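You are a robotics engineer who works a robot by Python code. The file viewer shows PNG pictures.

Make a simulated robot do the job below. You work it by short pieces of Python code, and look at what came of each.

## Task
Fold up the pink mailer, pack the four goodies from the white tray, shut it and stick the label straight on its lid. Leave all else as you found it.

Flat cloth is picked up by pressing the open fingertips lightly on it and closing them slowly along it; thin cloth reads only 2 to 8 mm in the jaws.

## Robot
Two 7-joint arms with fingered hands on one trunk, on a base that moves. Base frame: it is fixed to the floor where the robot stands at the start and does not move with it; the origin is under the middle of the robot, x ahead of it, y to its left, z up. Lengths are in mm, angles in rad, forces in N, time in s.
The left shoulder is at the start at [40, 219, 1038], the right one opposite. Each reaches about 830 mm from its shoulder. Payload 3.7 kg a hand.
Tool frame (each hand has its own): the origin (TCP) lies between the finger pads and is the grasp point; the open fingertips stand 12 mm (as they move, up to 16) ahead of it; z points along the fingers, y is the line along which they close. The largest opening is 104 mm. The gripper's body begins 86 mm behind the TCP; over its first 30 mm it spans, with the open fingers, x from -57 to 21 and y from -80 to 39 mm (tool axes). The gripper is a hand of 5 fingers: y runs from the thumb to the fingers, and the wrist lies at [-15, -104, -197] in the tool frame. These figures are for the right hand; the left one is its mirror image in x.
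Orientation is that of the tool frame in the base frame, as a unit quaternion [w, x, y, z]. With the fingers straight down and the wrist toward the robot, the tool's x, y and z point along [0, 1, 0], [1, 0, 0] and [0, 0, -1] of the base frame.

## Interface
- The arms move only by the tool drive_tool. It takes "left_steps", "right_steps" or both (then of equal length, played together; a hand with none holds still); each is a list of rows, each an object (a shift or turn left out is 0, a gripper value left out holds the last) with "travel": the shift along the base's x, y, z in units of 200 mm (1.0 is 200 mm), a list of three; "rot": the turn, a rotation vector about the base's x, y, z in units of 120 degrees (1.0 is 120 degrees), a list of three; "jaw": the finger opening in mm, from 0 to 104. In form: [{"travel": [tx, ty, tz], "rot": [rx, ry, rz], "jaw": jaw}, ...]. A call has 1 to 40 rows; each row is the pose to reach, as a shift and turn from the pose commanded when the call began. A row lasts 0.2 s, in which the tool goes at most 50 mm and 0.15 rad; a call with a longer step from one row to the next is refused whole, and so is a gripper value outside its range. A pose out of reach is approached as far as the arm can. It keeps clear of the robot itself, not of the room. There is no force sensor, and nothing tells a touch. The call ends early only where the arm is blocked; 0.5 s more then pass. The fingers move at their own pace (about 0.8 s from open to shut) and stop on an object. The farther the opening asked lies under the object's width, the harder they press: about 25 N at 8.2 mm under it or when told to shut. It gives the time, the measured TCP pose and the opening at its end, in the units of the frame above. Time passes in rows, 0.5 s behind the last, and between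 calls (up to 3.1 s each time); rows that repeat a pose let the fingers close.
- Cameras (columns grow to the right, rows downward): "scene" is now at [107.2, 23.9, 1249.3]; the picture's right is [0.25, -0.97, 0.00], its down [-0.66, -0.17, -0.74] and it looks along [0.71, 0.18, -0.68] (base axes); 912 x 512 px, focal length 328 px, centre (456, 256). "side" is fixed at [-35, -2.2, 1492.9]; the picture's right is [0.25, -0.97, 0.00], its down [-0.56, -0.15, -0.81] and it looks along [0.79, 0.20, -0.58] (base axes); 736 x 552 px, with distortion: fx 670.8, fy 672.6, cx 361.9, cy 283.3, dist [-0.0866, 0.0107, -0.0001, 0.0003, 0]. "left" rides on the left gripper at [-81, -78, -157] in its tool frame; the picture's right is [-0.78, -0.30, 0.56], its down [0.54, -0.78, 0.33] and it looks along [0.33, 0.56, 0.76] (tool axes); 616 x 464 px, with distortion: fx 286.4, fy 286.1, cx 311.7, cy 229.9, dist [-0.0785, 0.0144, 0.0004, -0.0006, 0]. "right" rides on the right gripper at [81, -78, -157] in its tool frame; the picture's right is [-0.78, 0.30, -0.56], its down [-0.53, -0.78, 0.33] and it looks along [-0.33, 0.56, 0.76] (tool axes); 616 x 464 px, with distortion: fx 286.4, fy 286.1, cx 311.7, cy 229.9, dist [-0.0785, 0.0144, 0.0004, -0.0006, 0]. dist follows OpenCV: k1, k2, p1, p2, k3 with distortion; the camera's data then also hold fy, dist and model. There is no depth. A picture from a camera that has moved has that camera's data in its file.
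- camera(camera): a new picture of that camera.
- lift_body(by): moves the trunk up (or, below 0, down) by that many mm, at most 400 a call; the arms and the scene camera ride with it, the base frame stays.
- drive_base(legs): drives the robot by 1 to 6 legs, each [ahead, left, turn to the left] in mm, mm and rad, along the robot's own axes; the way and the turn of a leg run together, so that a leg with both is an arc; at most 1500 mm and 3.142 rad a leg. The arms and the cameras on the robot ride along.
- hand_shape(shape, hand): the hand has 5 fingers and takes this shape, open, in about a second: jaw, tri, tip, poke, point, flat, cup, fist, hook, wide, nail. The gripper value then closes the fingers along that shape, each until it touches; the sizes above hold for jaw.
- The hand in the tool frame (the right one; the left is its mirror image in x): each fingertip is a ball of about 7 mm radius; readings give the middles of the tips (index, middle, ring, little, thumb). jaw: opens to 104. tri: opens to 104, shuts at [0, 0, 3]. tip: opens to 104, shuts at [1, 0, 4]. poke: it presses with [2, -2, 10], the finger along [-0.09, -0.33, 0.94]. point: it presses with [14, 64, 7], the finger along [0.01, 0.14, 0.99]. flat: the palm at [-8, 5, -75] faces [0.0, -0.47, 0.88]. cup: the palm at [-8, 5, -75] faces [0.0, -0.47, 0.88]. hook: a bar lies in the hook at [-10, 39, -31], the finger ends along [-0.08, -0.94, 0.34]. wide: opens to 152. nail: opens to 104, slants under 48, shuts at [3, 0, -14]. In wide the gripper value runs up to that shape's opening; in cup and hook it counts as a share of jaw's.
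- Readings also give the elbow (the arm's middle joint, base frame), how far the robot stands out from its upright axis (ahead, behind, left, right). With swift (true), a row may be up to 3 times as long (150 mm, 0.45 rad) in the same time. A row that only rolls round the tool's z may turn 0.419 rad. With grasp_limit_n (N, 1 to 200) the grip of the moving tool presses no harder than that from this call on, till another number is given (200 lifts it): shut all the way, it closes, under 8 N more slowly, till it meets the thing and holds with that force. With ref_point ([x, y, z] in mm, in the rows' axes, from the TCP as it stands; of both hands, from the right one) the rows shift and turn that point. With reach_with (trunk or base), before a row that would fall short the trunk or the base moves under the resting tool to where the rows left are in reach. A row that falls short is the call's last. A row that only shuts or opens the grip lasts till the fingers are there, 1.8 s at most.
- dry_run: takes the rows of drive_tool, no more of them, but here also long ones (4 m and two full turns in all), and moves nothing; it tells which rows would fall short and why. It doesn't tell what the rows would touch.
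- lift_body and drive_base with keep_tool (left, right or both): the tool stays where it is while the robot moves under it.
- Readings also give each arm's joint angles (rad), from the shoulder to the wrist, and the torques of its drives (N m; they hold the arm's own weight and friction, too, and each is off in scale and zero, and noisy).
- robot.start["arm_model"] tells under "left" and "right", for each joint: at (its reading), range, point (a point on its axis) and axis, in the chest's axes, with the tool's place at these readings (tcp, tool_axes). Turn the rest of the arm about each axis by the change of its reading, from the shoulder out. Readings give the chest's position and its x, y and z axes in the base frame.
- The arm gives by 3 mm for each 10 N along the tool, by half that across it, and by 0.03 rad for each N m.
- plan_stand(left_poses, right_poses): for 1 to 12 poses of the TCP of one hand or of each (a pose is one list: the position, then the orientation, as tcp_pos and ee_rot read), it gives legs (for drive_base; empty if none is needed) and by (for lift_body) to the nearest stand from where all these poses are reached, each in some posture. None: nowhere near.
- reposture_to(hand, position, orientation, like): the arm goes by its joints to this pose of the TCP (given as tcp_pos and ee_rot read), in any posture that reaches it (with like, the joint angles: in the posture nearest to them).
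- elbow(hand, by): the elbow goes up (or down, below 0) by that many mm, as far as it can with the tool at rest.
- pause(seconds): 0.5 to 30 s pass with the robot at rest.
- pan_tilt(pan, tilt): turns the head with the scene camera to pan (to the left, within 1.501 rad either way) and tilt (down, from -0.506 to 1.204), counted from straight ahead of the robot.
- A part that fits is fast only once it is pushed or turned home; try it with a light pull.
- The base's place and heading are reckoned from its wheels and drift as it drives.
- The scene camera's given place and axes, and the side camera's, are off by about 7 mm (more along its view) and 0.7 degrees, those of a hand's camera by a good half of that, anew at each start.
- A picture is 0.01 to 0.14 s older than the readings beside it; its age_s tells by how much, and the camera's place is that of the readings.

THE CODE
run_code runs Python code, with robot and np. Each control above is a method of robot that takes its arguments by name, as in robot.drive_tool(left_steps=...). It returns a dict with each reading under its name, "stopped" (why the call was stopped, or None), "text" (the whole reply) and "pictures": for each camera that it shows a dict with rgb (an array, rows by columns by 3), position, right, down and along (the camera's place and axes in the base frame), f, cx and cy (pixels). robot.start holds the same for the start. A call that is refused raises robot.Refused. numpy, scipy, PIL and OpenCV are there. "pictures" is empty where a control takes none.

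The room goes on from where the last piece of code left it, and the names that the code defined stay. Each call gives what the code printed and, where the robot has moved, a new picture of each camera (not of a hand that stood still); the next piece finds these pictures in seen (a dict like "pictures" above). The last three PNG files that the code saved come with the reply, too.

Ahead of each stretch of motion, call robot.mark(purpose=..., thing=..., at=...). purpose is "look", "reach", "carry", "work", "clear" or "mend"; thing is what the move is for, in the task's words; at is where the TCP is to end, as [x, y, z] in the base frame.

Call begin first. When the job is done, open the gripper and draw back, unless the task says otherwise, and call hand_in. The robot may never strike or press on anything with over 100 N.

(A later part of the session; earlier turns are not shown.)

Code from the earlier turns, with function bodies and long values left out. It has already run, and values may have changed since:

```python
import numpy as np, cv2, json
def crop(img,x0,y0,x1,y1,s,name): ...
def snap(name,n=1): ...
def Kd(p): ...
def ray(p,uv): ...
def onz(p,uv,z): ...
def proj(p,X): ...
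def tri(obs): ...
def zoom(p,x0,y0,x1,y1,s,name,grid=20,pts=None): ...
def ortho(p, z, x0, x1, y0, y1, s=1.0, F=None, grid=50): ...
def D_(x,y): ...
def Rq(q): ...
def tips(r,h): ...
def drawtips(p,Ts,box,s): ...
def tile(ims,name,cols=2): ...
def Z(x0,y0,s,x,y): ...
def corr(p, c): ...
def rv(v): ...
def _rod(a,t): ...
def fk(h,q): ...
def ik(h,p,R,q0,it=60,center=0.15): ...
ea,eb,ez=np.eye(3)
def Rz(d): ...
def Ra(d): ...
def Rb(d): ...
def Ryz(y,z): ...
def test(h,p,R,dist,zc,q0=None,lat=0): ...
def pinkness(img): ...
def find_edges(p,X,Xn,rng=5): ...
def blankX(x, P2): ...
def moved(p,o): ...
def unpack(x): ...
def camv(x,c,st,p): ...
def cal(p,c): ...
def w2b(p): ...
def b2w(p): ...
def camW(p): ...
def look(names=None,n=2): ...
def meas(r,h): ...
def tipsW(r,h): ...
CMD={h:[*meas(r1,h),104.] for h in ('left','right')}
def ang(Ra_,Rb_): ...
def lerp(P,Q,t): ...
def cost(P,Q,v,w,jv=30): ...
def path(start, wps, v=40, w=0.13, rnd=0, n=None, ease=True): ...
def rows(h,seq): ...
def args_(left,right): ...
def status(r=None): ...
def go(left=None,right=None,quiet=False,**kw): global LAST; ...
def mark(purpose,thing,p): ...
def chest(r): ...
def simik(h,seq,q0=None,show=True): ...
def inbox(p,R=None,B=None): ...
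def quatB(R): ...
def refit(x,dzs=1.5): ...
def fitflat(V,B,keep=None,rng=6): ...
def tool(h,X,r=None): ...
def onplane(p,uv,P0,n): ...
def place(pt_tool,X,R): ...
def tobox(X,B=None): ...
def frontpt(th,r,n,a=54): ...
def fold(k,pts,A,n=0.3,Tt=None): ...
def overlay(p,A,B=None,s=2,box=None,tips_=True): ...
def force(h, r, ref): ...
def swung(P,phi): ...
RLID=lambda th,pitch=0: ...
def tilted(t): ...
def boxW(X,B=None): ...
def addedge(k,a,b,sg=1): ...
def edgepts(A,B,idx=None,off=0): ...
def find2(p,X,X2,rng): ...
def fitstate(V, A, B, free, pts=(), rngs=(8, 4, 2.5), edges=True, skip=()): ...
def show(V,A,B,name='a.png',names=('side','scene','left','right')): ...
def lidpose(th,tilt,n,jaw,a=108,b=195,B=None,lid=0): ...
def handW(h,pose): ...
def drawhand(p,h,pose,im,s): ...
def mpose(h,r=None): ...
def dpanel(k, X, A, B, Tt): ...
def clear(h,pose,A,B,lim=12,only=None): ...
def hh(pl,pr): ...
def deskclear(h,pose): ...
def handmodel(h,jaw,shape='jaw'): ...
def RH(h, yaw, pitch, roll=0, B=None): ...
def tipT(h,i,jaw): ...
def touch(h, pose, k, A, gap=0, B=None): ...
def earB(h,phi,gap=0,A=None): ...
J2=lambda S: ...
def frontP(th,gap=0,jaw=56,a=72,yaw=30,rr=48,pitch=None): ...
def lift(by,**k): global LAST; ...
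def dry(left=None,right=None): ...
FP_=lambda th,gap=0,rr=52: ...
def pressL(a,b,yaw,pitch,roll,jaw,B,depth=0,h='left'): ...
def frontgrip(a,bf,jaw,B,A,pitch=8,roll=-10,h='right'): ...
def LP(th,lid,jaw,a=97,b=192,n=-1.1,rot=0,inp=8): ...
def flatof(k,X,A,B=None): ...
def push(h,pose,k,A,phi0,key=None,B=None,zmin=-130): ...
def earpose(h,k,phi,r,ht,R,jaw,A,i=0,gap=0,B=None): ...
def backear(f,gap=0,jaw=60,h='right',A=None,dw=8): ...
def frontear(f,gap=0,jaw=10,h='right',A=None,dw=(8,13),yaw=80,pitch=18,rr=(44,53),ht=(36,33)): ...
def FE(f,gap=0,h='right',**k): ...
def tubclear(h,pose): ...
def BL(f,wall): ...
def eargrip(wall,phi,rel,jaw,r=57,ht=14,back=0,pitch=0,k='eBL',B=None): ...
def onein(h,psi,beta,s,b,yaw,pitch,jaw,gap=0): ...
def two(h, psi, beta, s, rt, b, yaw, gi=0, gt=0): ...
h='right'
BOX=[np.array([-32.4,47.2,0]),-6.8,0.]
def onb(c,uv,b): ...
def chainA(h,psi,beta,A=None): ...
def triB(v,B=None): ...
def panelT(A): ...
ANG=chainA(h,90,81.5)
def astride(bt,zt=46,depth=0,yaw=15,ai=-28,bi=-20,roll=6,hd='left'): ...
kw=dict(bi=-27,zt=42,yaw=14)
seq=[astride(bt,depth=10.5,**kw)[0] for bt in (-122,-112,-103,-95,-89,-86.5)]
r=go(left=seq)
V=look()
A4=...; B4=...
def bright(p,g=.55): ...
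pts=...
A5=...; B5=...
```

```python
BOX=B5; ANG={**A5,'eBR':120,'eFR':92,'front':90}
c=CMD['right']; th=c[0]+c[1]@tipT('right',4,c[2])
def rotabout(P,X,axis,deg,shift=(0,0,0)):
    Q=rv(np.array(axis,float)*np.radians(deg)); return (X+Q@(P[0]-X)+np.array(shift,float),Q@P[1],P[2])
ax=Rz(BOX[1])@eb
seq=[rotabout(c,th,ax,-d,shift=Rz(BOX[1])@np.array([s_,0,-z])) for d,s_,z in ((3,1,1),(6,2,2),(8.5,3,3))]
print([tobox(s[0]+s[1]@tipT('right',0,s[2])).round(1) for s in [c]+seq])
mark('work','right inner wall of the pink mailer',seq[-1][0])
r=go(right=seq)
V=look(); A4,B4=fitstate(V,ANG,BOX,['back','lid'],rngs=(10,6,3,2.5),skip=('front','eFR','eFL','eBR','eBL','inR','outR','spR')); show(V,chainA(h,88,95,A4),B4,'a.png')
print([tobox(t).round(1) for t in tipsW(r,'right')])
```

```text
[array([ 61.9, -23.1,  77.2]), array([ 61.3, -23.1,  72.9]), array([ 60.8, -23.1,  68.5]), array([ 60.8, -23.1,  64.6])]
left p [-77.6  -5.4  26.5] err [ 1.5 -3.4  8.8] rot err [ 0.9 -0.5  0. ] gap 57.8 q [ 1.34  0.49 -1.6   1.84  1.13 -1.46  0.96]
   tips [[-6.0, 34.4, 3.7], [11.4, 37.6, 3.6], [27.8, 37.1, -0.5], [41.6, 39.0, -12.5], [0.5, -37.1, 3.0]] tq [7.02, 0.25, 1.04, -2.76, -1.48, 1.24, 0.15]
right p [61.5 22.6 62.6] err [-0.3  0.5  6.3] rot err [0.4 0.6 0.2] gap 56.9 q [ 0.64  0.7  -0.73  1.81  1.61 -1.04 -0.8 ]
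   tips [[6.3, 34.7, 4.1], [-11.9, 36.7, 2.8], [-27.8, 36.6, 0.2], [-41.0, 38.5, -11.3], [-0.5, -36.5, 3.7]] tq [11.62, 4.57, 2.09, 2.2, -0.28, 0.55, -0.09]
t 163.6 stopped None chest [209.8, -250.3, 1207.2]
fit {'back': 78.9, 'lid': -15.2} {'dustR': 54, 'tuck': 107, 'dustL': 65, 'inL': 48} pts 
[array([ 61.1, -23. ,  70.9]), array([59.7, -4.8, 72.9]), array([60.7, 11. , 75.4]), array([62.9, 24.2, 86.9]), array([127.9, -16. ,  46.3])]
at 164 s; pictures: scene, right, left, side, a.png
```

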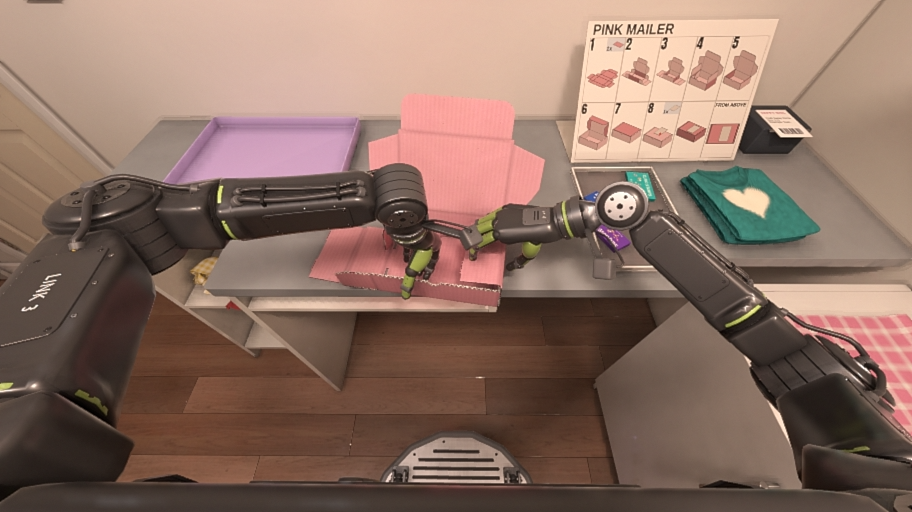

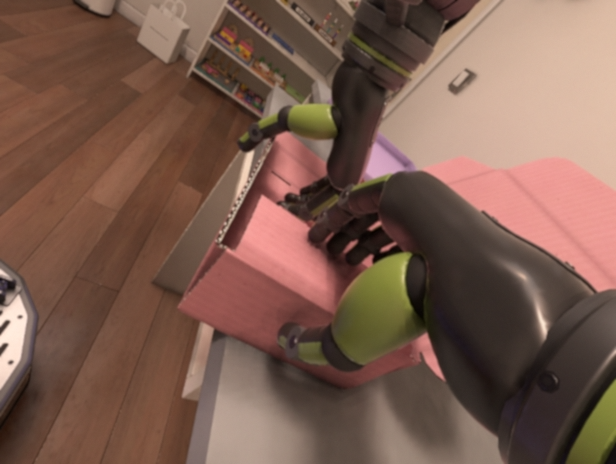

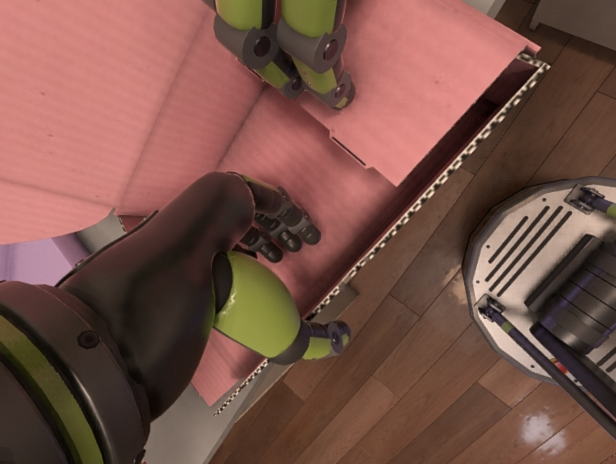

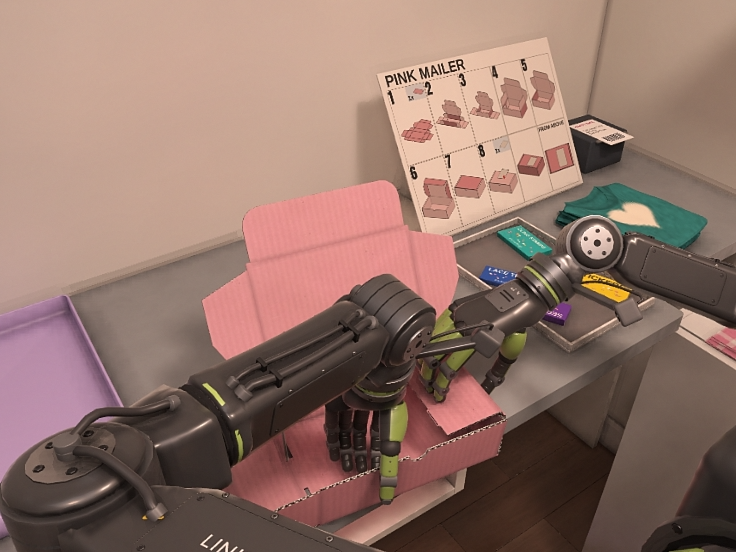

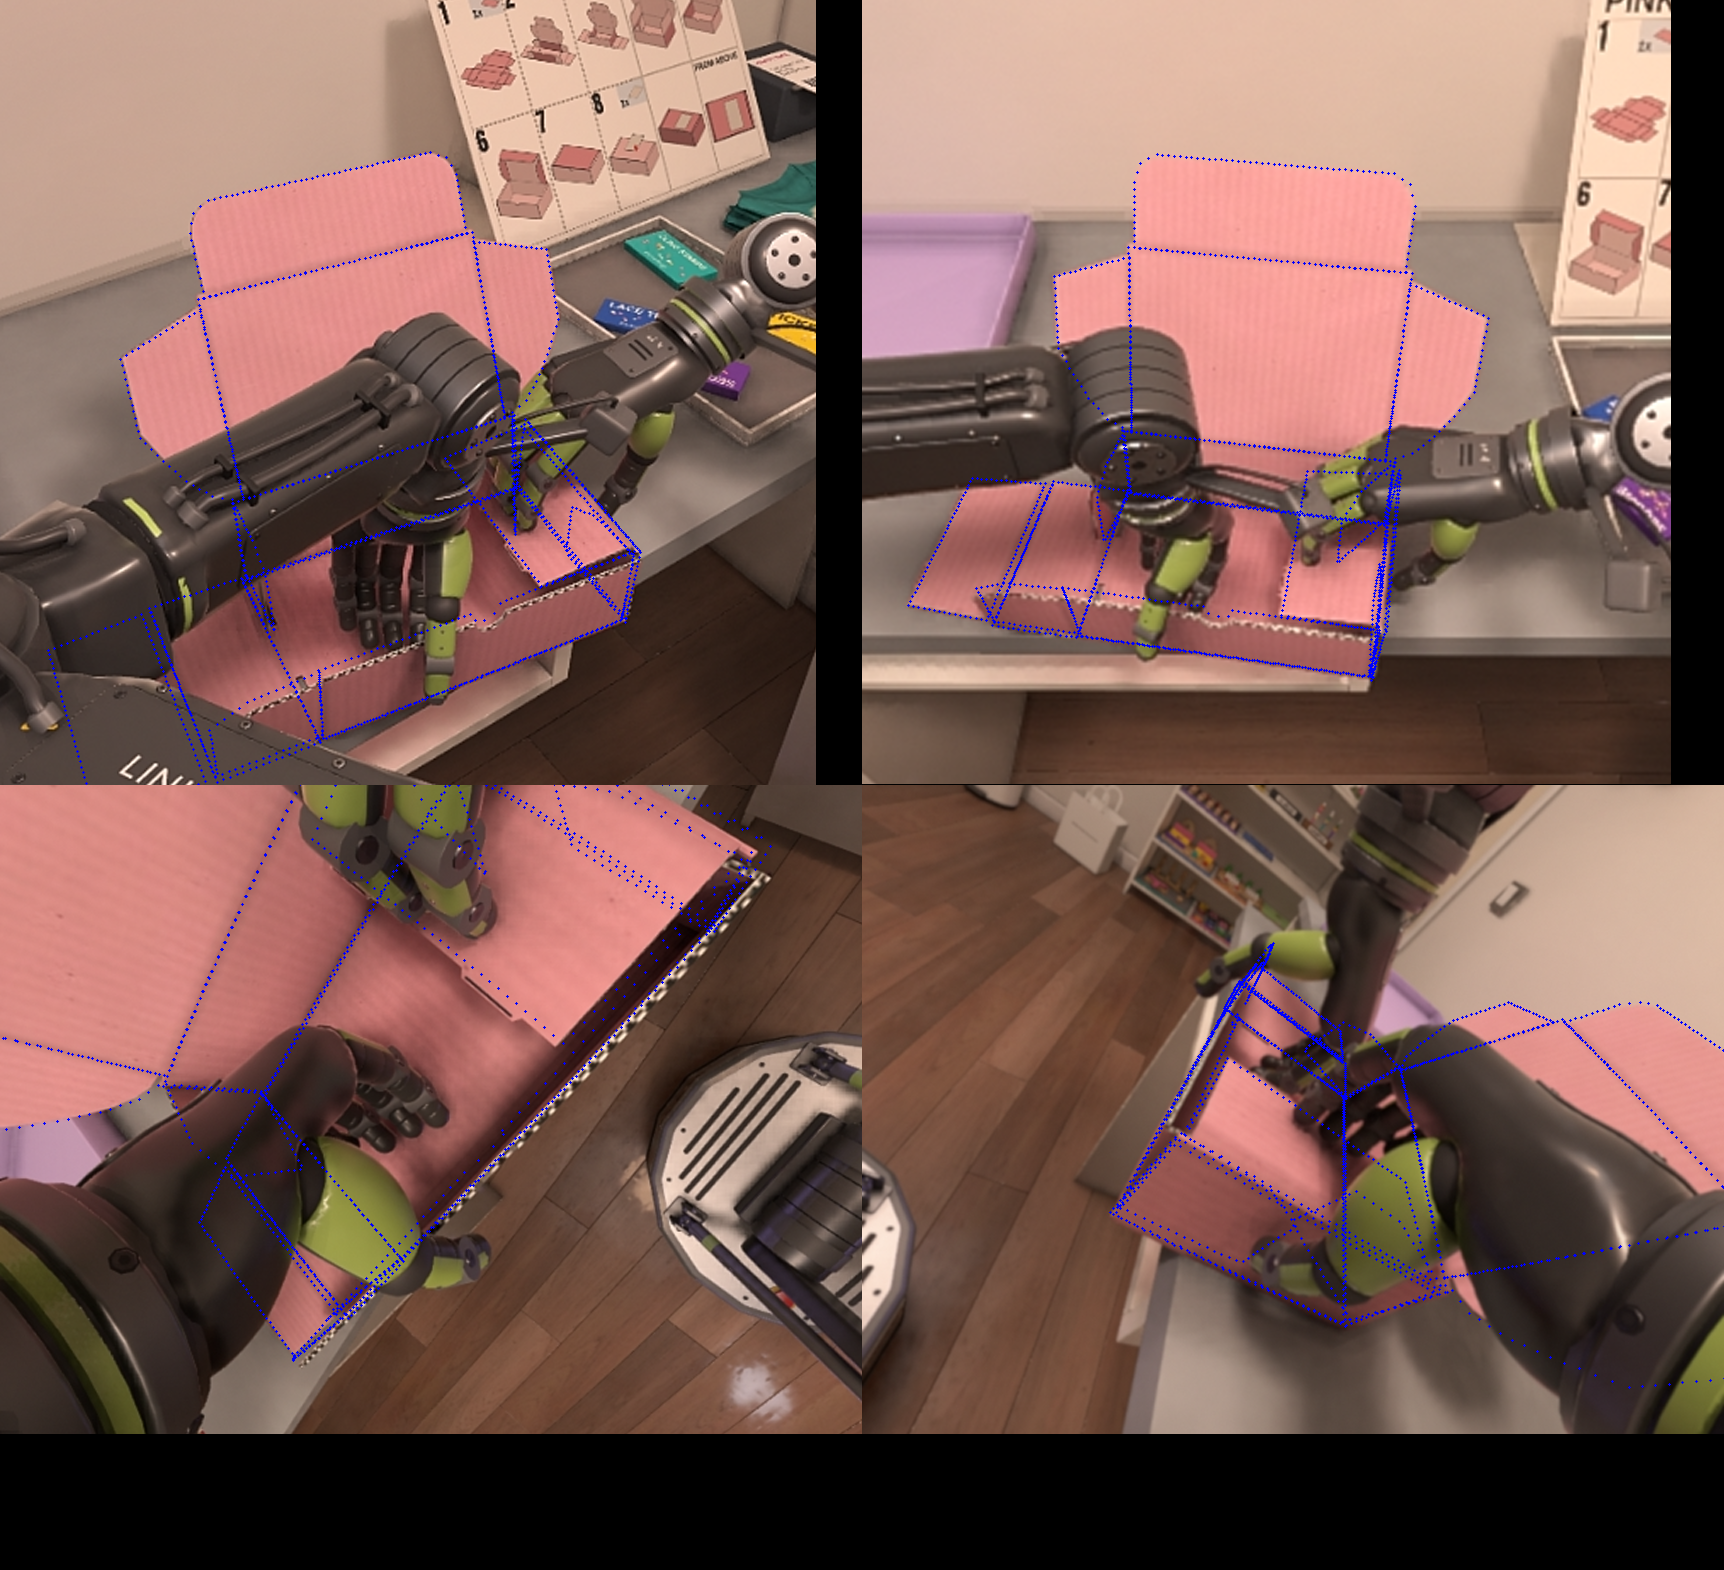

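```python
zoom(V['left'],460,10,580,130,8,'a.png',grid=10); zoom(V['right'],170,185,290,325,7,'b.png',grid=10); zoom(V['side'],430,385,530,465,10,'c.png',grid=10)
```

```text
at 164 s; pictures: a.png, b.png, c.png
```

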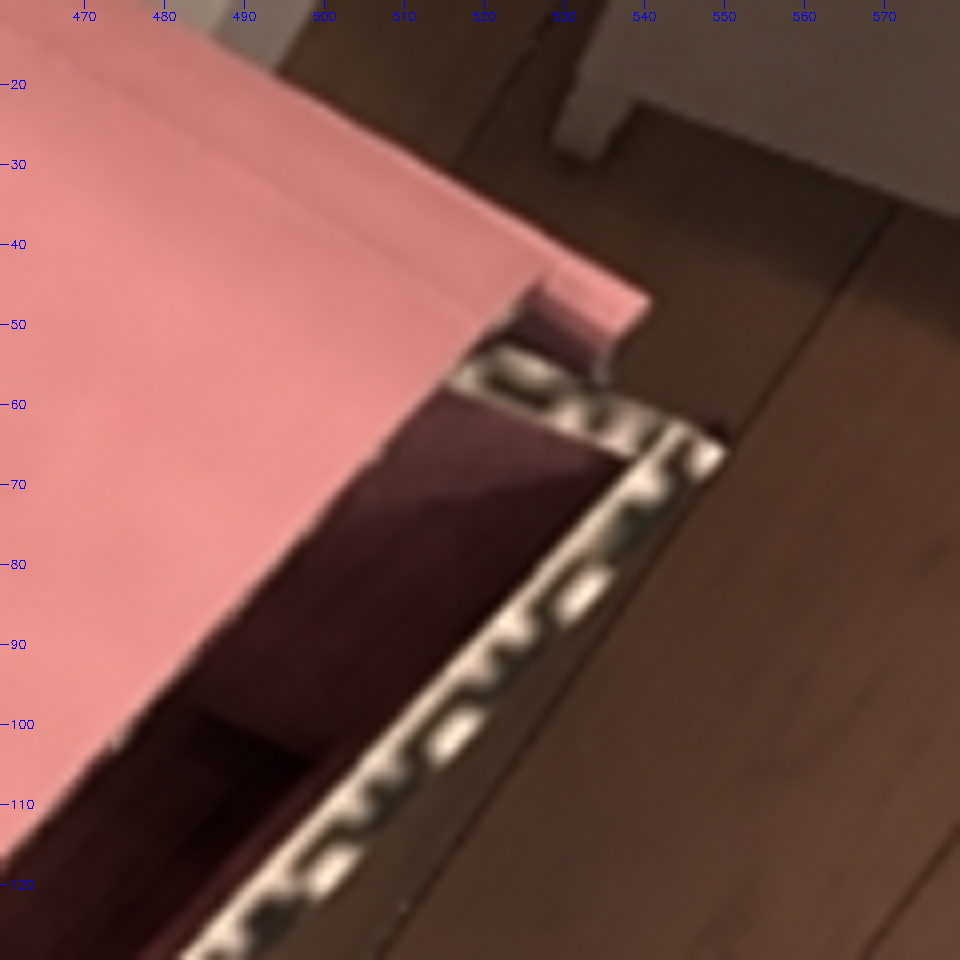

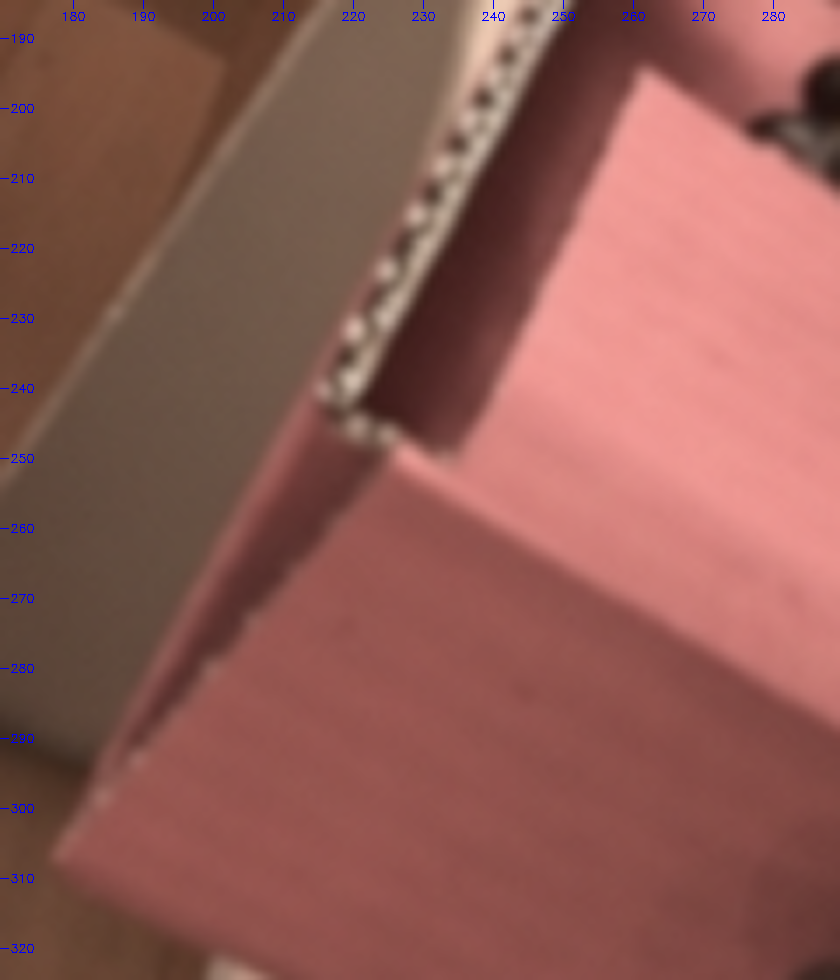

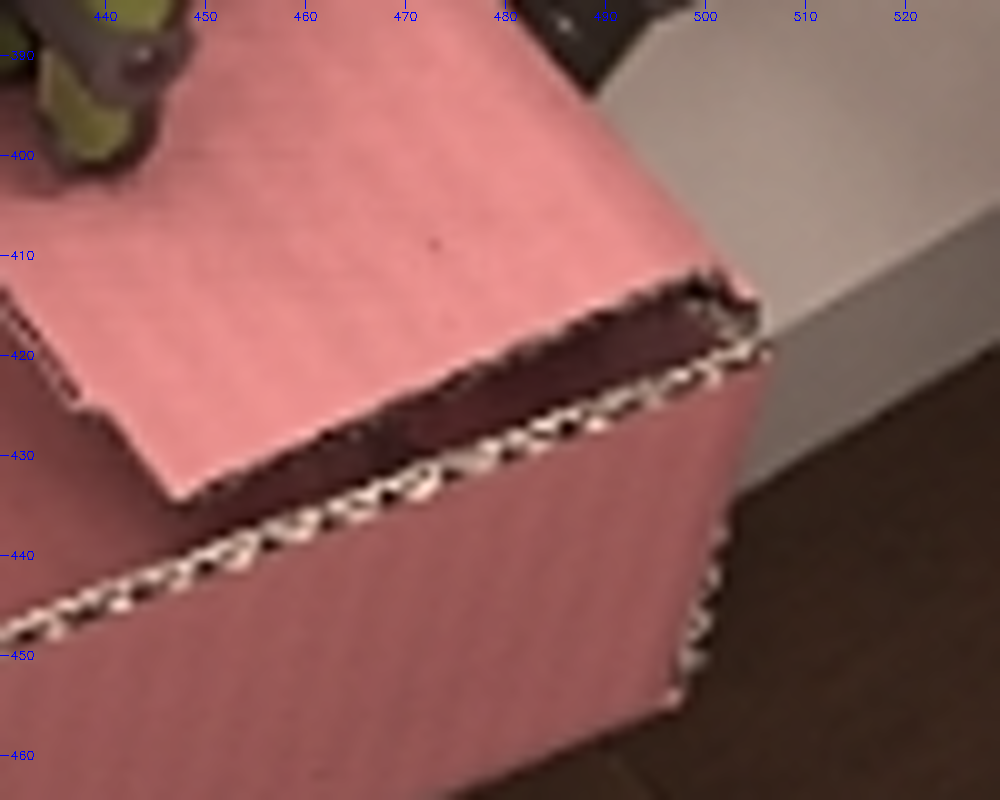

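```python
print('outer top',triB([('left',(540.5,47)),('right',(225,250.5)),('side',(505.5,414.5))]))
print('root',triB([('left',(527,44)),('right',(235,249)),('side',(501,411))]))
print('root2',triB([('left',(516,56)),('side',(496,412.5))]))
print('end',triB([('left',(396,187)),('right',(261.5,194)),('side',(447,434.5))]))
print('front corner',triB([('left',(549,65)),('right',(215.5,241)),('side',(506.5,420))]))
print('bottom',triB([('right',(177,307)),('side',(497,455))]))
print([tobox(t).round(1) for t in tipsW(r,'left')])
```

```text
outer top (array([115.1, -74.7,  66.9]), array([3.2, 0.9, 0.7]))
root (array([112.3, -70.4,  69.3]), array([2. , 1.6, 0.5]))
root2 (array([106. , -70. ,  70.4]), array([0.8, 0.2]))
end (array([ 42.6, -67.8,  62.2]), array([2.4, 0.6, 0.8]))
front corner (array([112. , -81.3,  66. ]), array([3. , 0.7, 0.7]))
bottom (array([115. , -74.8,  -2. ]), array([0.6, 0.2]))
[array([-26.6, -38.3,   7.4]), array([-42.7, -31.1,   7.6]), array([-57.8, -25.7,  13. ]), array([-68.5, -15.6,  24.1]), array([-46.2, -99. ,  40.4])]
at 164 s; pictures: none, as the robot has not moved
```

```python
ANG={**ANG,'back':78.9,'lid':-15.2,'front':85.5,'outR':89,'inR':98,'dR':21,'eBL':88}
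print(triB([('scene',(386.5,249)),('side',(289,463))]), fold('eBL',[(-182,78.5)],ANG))
G=eargrip(78.9,88,14,30,r=55,ht=33); Gu=(inbox((-112,-22,62)),G[1],40)
c=CMD['left']; ml=mpose('left')
w0=(ml[0]+[0,-3,6],c[1],64); w1=(inbox((-48,-56,72)),lerp(c,G,.15)[1],60); w2=(inbox((-85,-38,80)),lerp(c,G,.6)[1],44)
seq=[w0]+path(w0,[w1,w2,Gu,(*G,25)],rnd=2,w=.14,v=35)
for s in seq: print(tobox(s[0]).round(0),round(s[2]),clear('left',s,ANG,BOX,lim=12),round(hh(s,mpose('right'))))
o=simik('left',seq)
```

```text
(array([-117.9,    7.1,   16.8]), array([0.9, 1.7])) [[-114.50075177    6.70734785   17.18360139]]
[-38. -68.  32.] 64 {'base': (3.0, (-6, 39, 4)), 'front': (10.9, (0, -48, -22))} 41
[-41. -64.  45.] 63 {'front': (9.6, (0, -43, -7))} 44
[-48. -58.  64.] 60 {'front': (4.5, (0, -37, 3))} 48
[-55. -53.  72.] 57 {'front': (5.7, (0, -35, 3))} 51
[-63. -49.  75.] 53 {'front': (8.5, (0, -33, 3))} 56
[-71. -45.  77.] 50 {} 61
[-79. -41.  77.] 47 {} 67
[-86. -37.  76.] 45 {} 74
[-93. -33.  74.] 43 {} 78
[-99. -30.  70.] 42 {} 84
[-106.  -23.   65.] 40 {} 89
[-112.   -8.   57.] 37 {} 96
[-115.   15.   47.] 32 {} 103
[-115.   27.   42.] 30 {'back': (9.1, (43, 25, -12)), 'lid': (10.3, (44, 28, -23))} 107
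left max err 0.0 0.000 min margin 0.54 at row 0 [ 1.36  0.49 -1.61  1.84  1.17 -1.47  0.97] end [ 1.16  0.64 -1.23  1.32  1.83 -1.27 -1.24]
at 164 s; pictures: none, as the robot has not moved
```

```python
ANG['eBL']=85.5
G=eargrip(78.9,85.5,15,28,r=56,ht=33); Gu=(inbox((-114,-22,64)),G[1],40)
w1=(inbox((-46,-57,78)),lerp(c,G,.15)[1],60); w2=(inbox((-85,-38,82)),lerp(c,G,.6)[1],44)
seq=[w0]+path(w0,[w1,w2,Gu,(*G,25)],rnd=2,w=.14,v=35)
print([min([v[0] for v in clear('left',s,ANG,BOX,lim=14).values()]+[14]) for s in seq])
mark('reach','back left ear of the pink mailer',G[0])
r=go(left=seq+[(G[0],G[1],0)],quiet=True)
dn=[eargrip(w,f,rel,0,r=56,ht=33) for w,f,rel in ((83,88,16),(87,91,17),(90.5,93,18))]
dn=[(p+[0,0,-d],R,j) for (p,R,j),d in zip(dn,(1,2,2.5))]
mark('work','back wall of the pink mailer',dn[-1][0])
r=go(left=dn)
V=look(); A4,B4=fitstate(V,{**ANG,'back':89,'eBL':93},BOX,['x','y','yaw','back','lid'],rngs=(10,6,3,2.5),skip=('front','eFR','eFL','eBR','eBL','inR','outR','spR')); show(V,A4,B4,'a.png')
print([tobox(t).round(1) for t in tipsW(r,'right')])
```

```text
[3.0, 10.3, 7.4, 10.0, 12.1, 13.6, 14, 14, 14, 14, 14, 14, 14, 12.9, 11.4]
left p [-136.2   87.8   31.8] err [ 0.4 -0.   2.3] rot err [-0.1  0.1 -0.1] gap 0.0 q [ 1.13  0.83 -1.34  1.68  1.64 -0.88 -1.1 ]
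   tips [[-4.2, 5.0, 4.3], [10.6, 4.9, 3.0], [26.3, 4.3, -0.2], [42.0, 2.4, -11.8], [0.3, -7.1, 2.1]] tq [11.23, 2.87, 5.42, 0.72, 0.03, 0.27, -0.02]
right p [61.1 26.4 58.5] err [-0.6  4.4  2.2] rot err [-0.2  0.4 -0.2] gap 56.0 q [ 0.64  0.7  -0.73  1.81  1.6  -1.04 -0.79]
   tips [[6.3, 34.7, 4.1], [-11.1, 35.5, 3.6], [-27.8, 36.6, 0.2], [-41.0, 38.5, -11.3], [-0.5, -36.5, 3.7]] tq [13.28, 4.13, 2.66, 2.57, 0.53, 0.58, 0.04]
t 170.3 stopped None chest [212.3, -247.9, 1207.8]
fit {'x': -35.7, 'y': 55.5, 'yaw': -8.8, 'back': 89.4, 'lid': -13.9} {'dustR': 75, 'tuck': 112, 'inL': 70, 'dustL': 65} pts 
[array([ 60.1, -19. ,  66.7]), array([59.6, -1.6, 67.4]), array([59.8, 15.2, 70.9]), array([62.1, 28.4, 82.2]), array([127.1, -12.6,  42.4])]
at 170 s; pictures: scene, right, left, side, a.png
```

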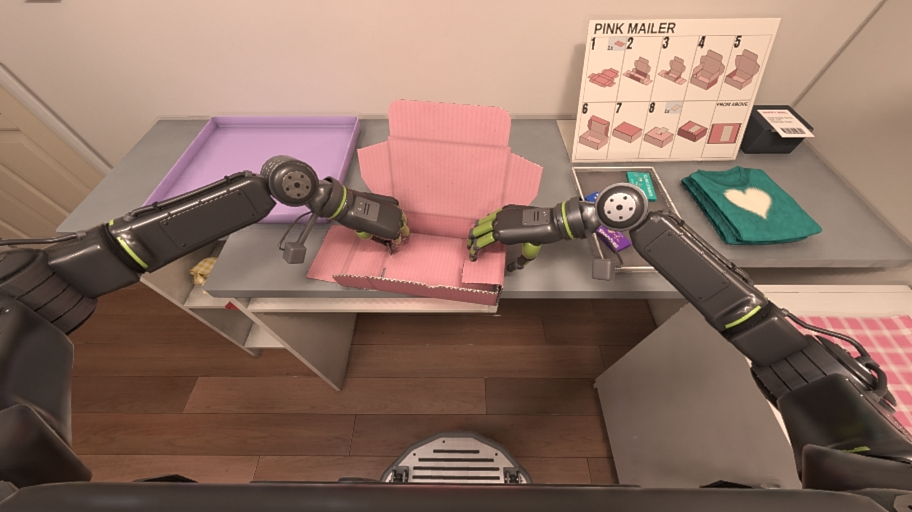

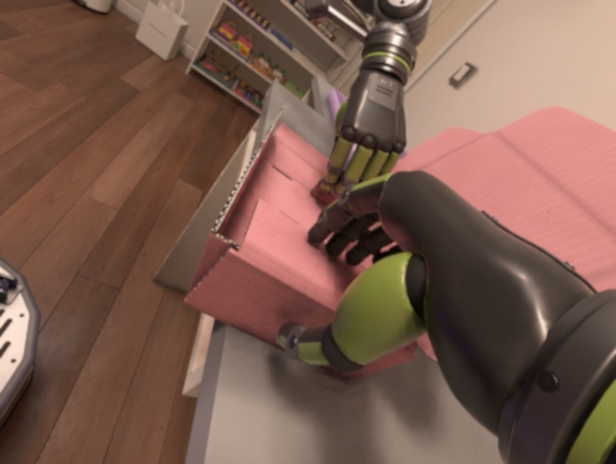

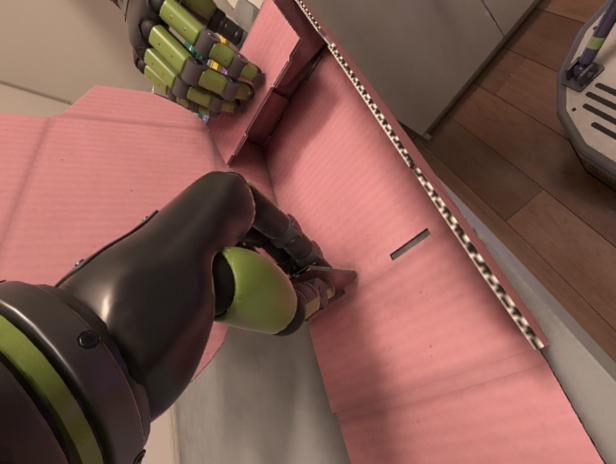

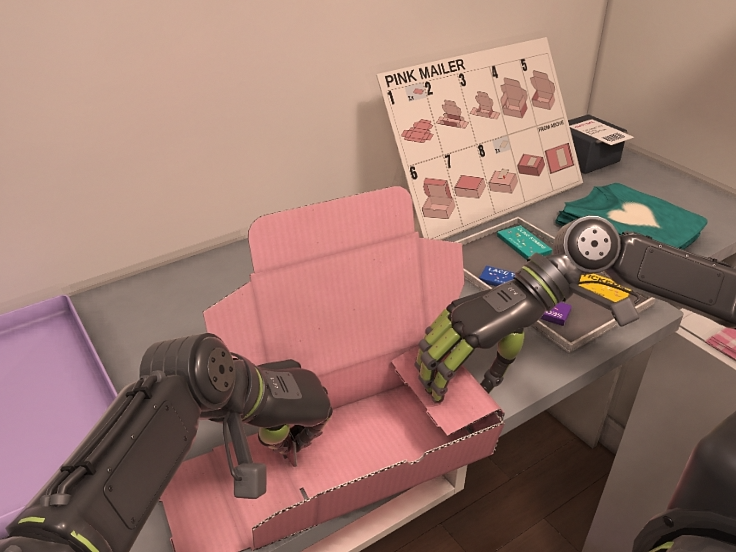

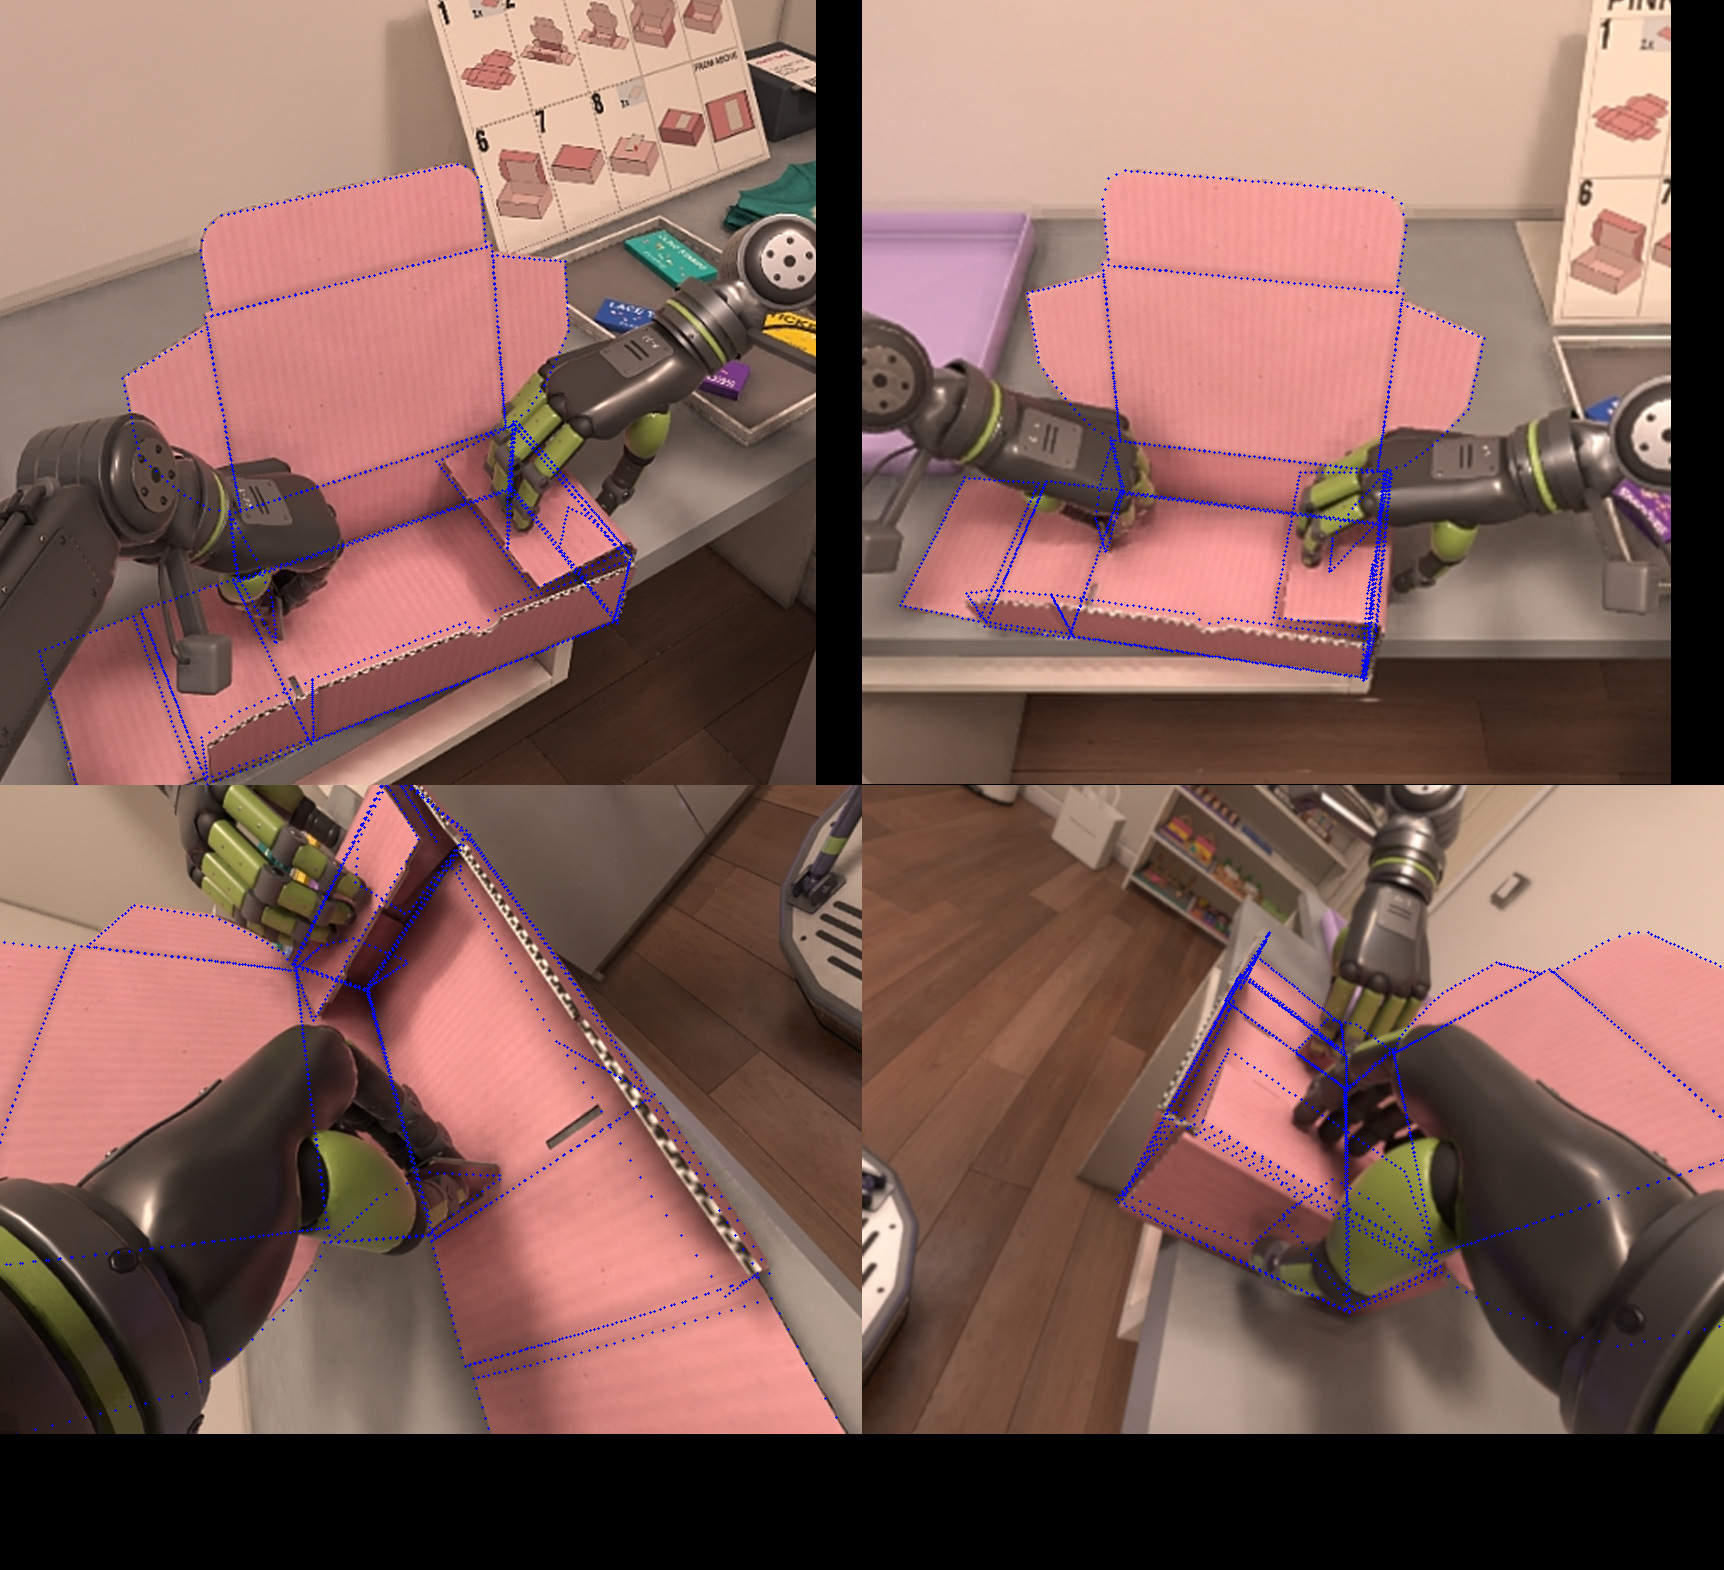

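```python
V=look()
print(V.keys())
print(A4); print(B4)
print(ANG); print(BOX)
print(CMD)
status()
from PIL import Image
for k in V:
    Image.fromarray(V[k]['rgb']).save(f'/tmp/cur_{k}.png')
```

```text
dict_keys(['side', 'scene', 'left', 'right'])
{'back': 89.38348513044068, 'lid': -13.85362300566139, 'front': 85.5, 'eBR': 120, 'eFR': 92, 'eBL': 93, 'outR': 89, 'inR': 98, 'dR': 21}
[array([-35.68056986,  55.53889852,   0.        ]), -8.754022103018645, 0.0]
{'back': 78.9, 'lid': -15.2, 'front': 85.5, 'eBR': 120, 'eFR': 92, 'eBL': 85.5, 'outR': 89, 'inR': 98, 'dR': 21}
[array([-29.98330939,  53.44005069,   0.        ]), -8.720199250636595, 0.0]
{'left': [array([-136.51469979,   87.84785774,   29.47309815]), array([[ 9.43780006e-02,  9.95020191e-01,  3.20563810e-02],
       [ 9.43619503e-01, -9.96725136e-02,  3.15670119e-01],
       [ 3.17293282e-01,  4.56711580e-04, -9.48327351e-01]]), 0], 'right': [array([61.7149232 , 22.06216866, 56.26381958]), array([[-1.52970715e-01, -9.28899603e-01, -3.37261750e-01],
       [-9.88230701e-01,  1.43715604e-01,  5.24014035e-02],
       [-2.05866786e-04,  3.41308296e-01, -9.39951384e-01]]), np.float64(56.75798917685048)]}
left p [-136.2   87.8   31.8] err [ 0.4 -0.   2.3] rot err [-0.1  0.1 -0.1] gap 0.0 q [ 1.13  0.83 -1.34  1.68  1.64 -0.88 -1.1 ]
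   tips [[-4.2, 5.0, 4.3], [10.6, 4.9, 3.0], [26.3, 4.3, -0.2], [42.0, 2.4, -11.8], [0.3, -7.1, 2.1]] tq [11.23, 2.87, 5.42, 0.72, 0.03, 0.27, -0.02]
right p [61.1 26.4 58.5] err [-0.6  4.4  2.2] rot err [-0.2  0.4 -0.2] gap 56.0 q [ 0.64  0.7  -0.73  1.81  1.6  -1.04 -0.79]
   tips [[6.3, 34.7, 4.1], [-11.1, 35.5, 3.6], [-27.8, 36.6, 0.2], [-41.0, 38.5, -11.3], [-0.5, -36.5, 3.7]] tq [13.28, 4.13, 2.66, 2.57, 0.53, 0.58, 0.04]
t 170.3 stopped None chest [212.3, -247.9, 1207.8]
at 170 s; pictures: cur_scene.png, cur_left.png, cur_right.png
```

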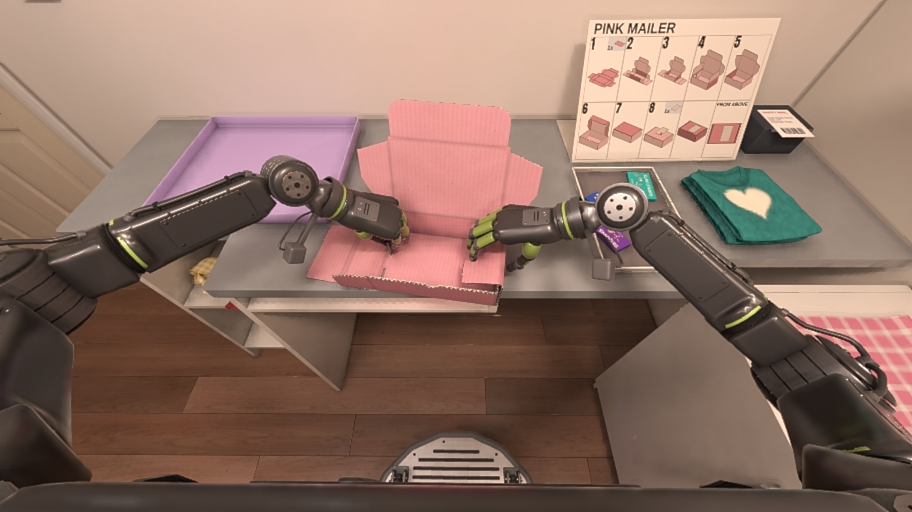

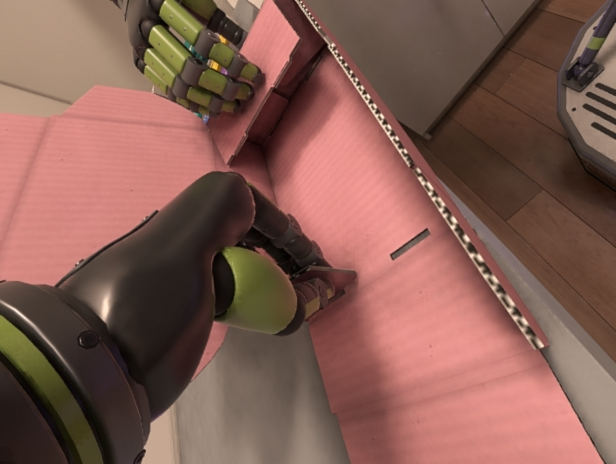

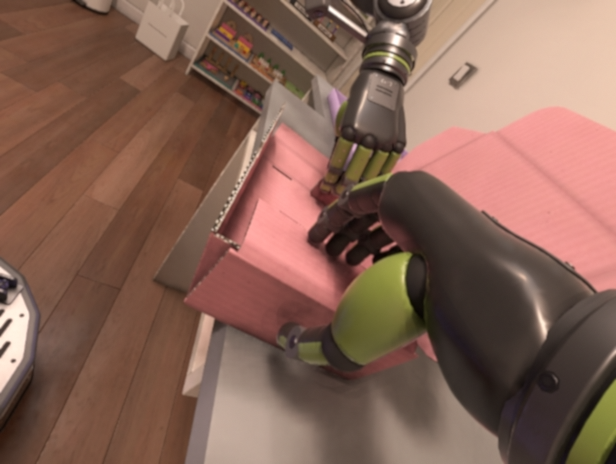

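```python
A5={**A4,'front':79,'eBR':92,'eFR':92,'outR':87,'inR':102}
A5,B5=fitstate(V,A5,B4,['front','outR','inR','x','y','yaw'],skip=('eFR','eBR','eBL','spR'),rngs=(6,4,2.5))
show(V,A5,B5,'a.png')
zoom(V['left'],180,0,400,200,5,'b.png',20)
zoom(V['side'],300,280,520,480,5,'c.png',20)
```

```text
fit {'front': 78.1, 'outR': 130.9, 'inR': 54.6, 'x': -35.4, 'y': 55.7, 'yaw': -8.6} {'front': 29, 'inR': 5, 'dustR': 74, 'tuck': 113, 'eFL': 18, 'inL': 70, 'dustL': 65} pts
at 170 s; pictures: a.png, b.png, c.png
```

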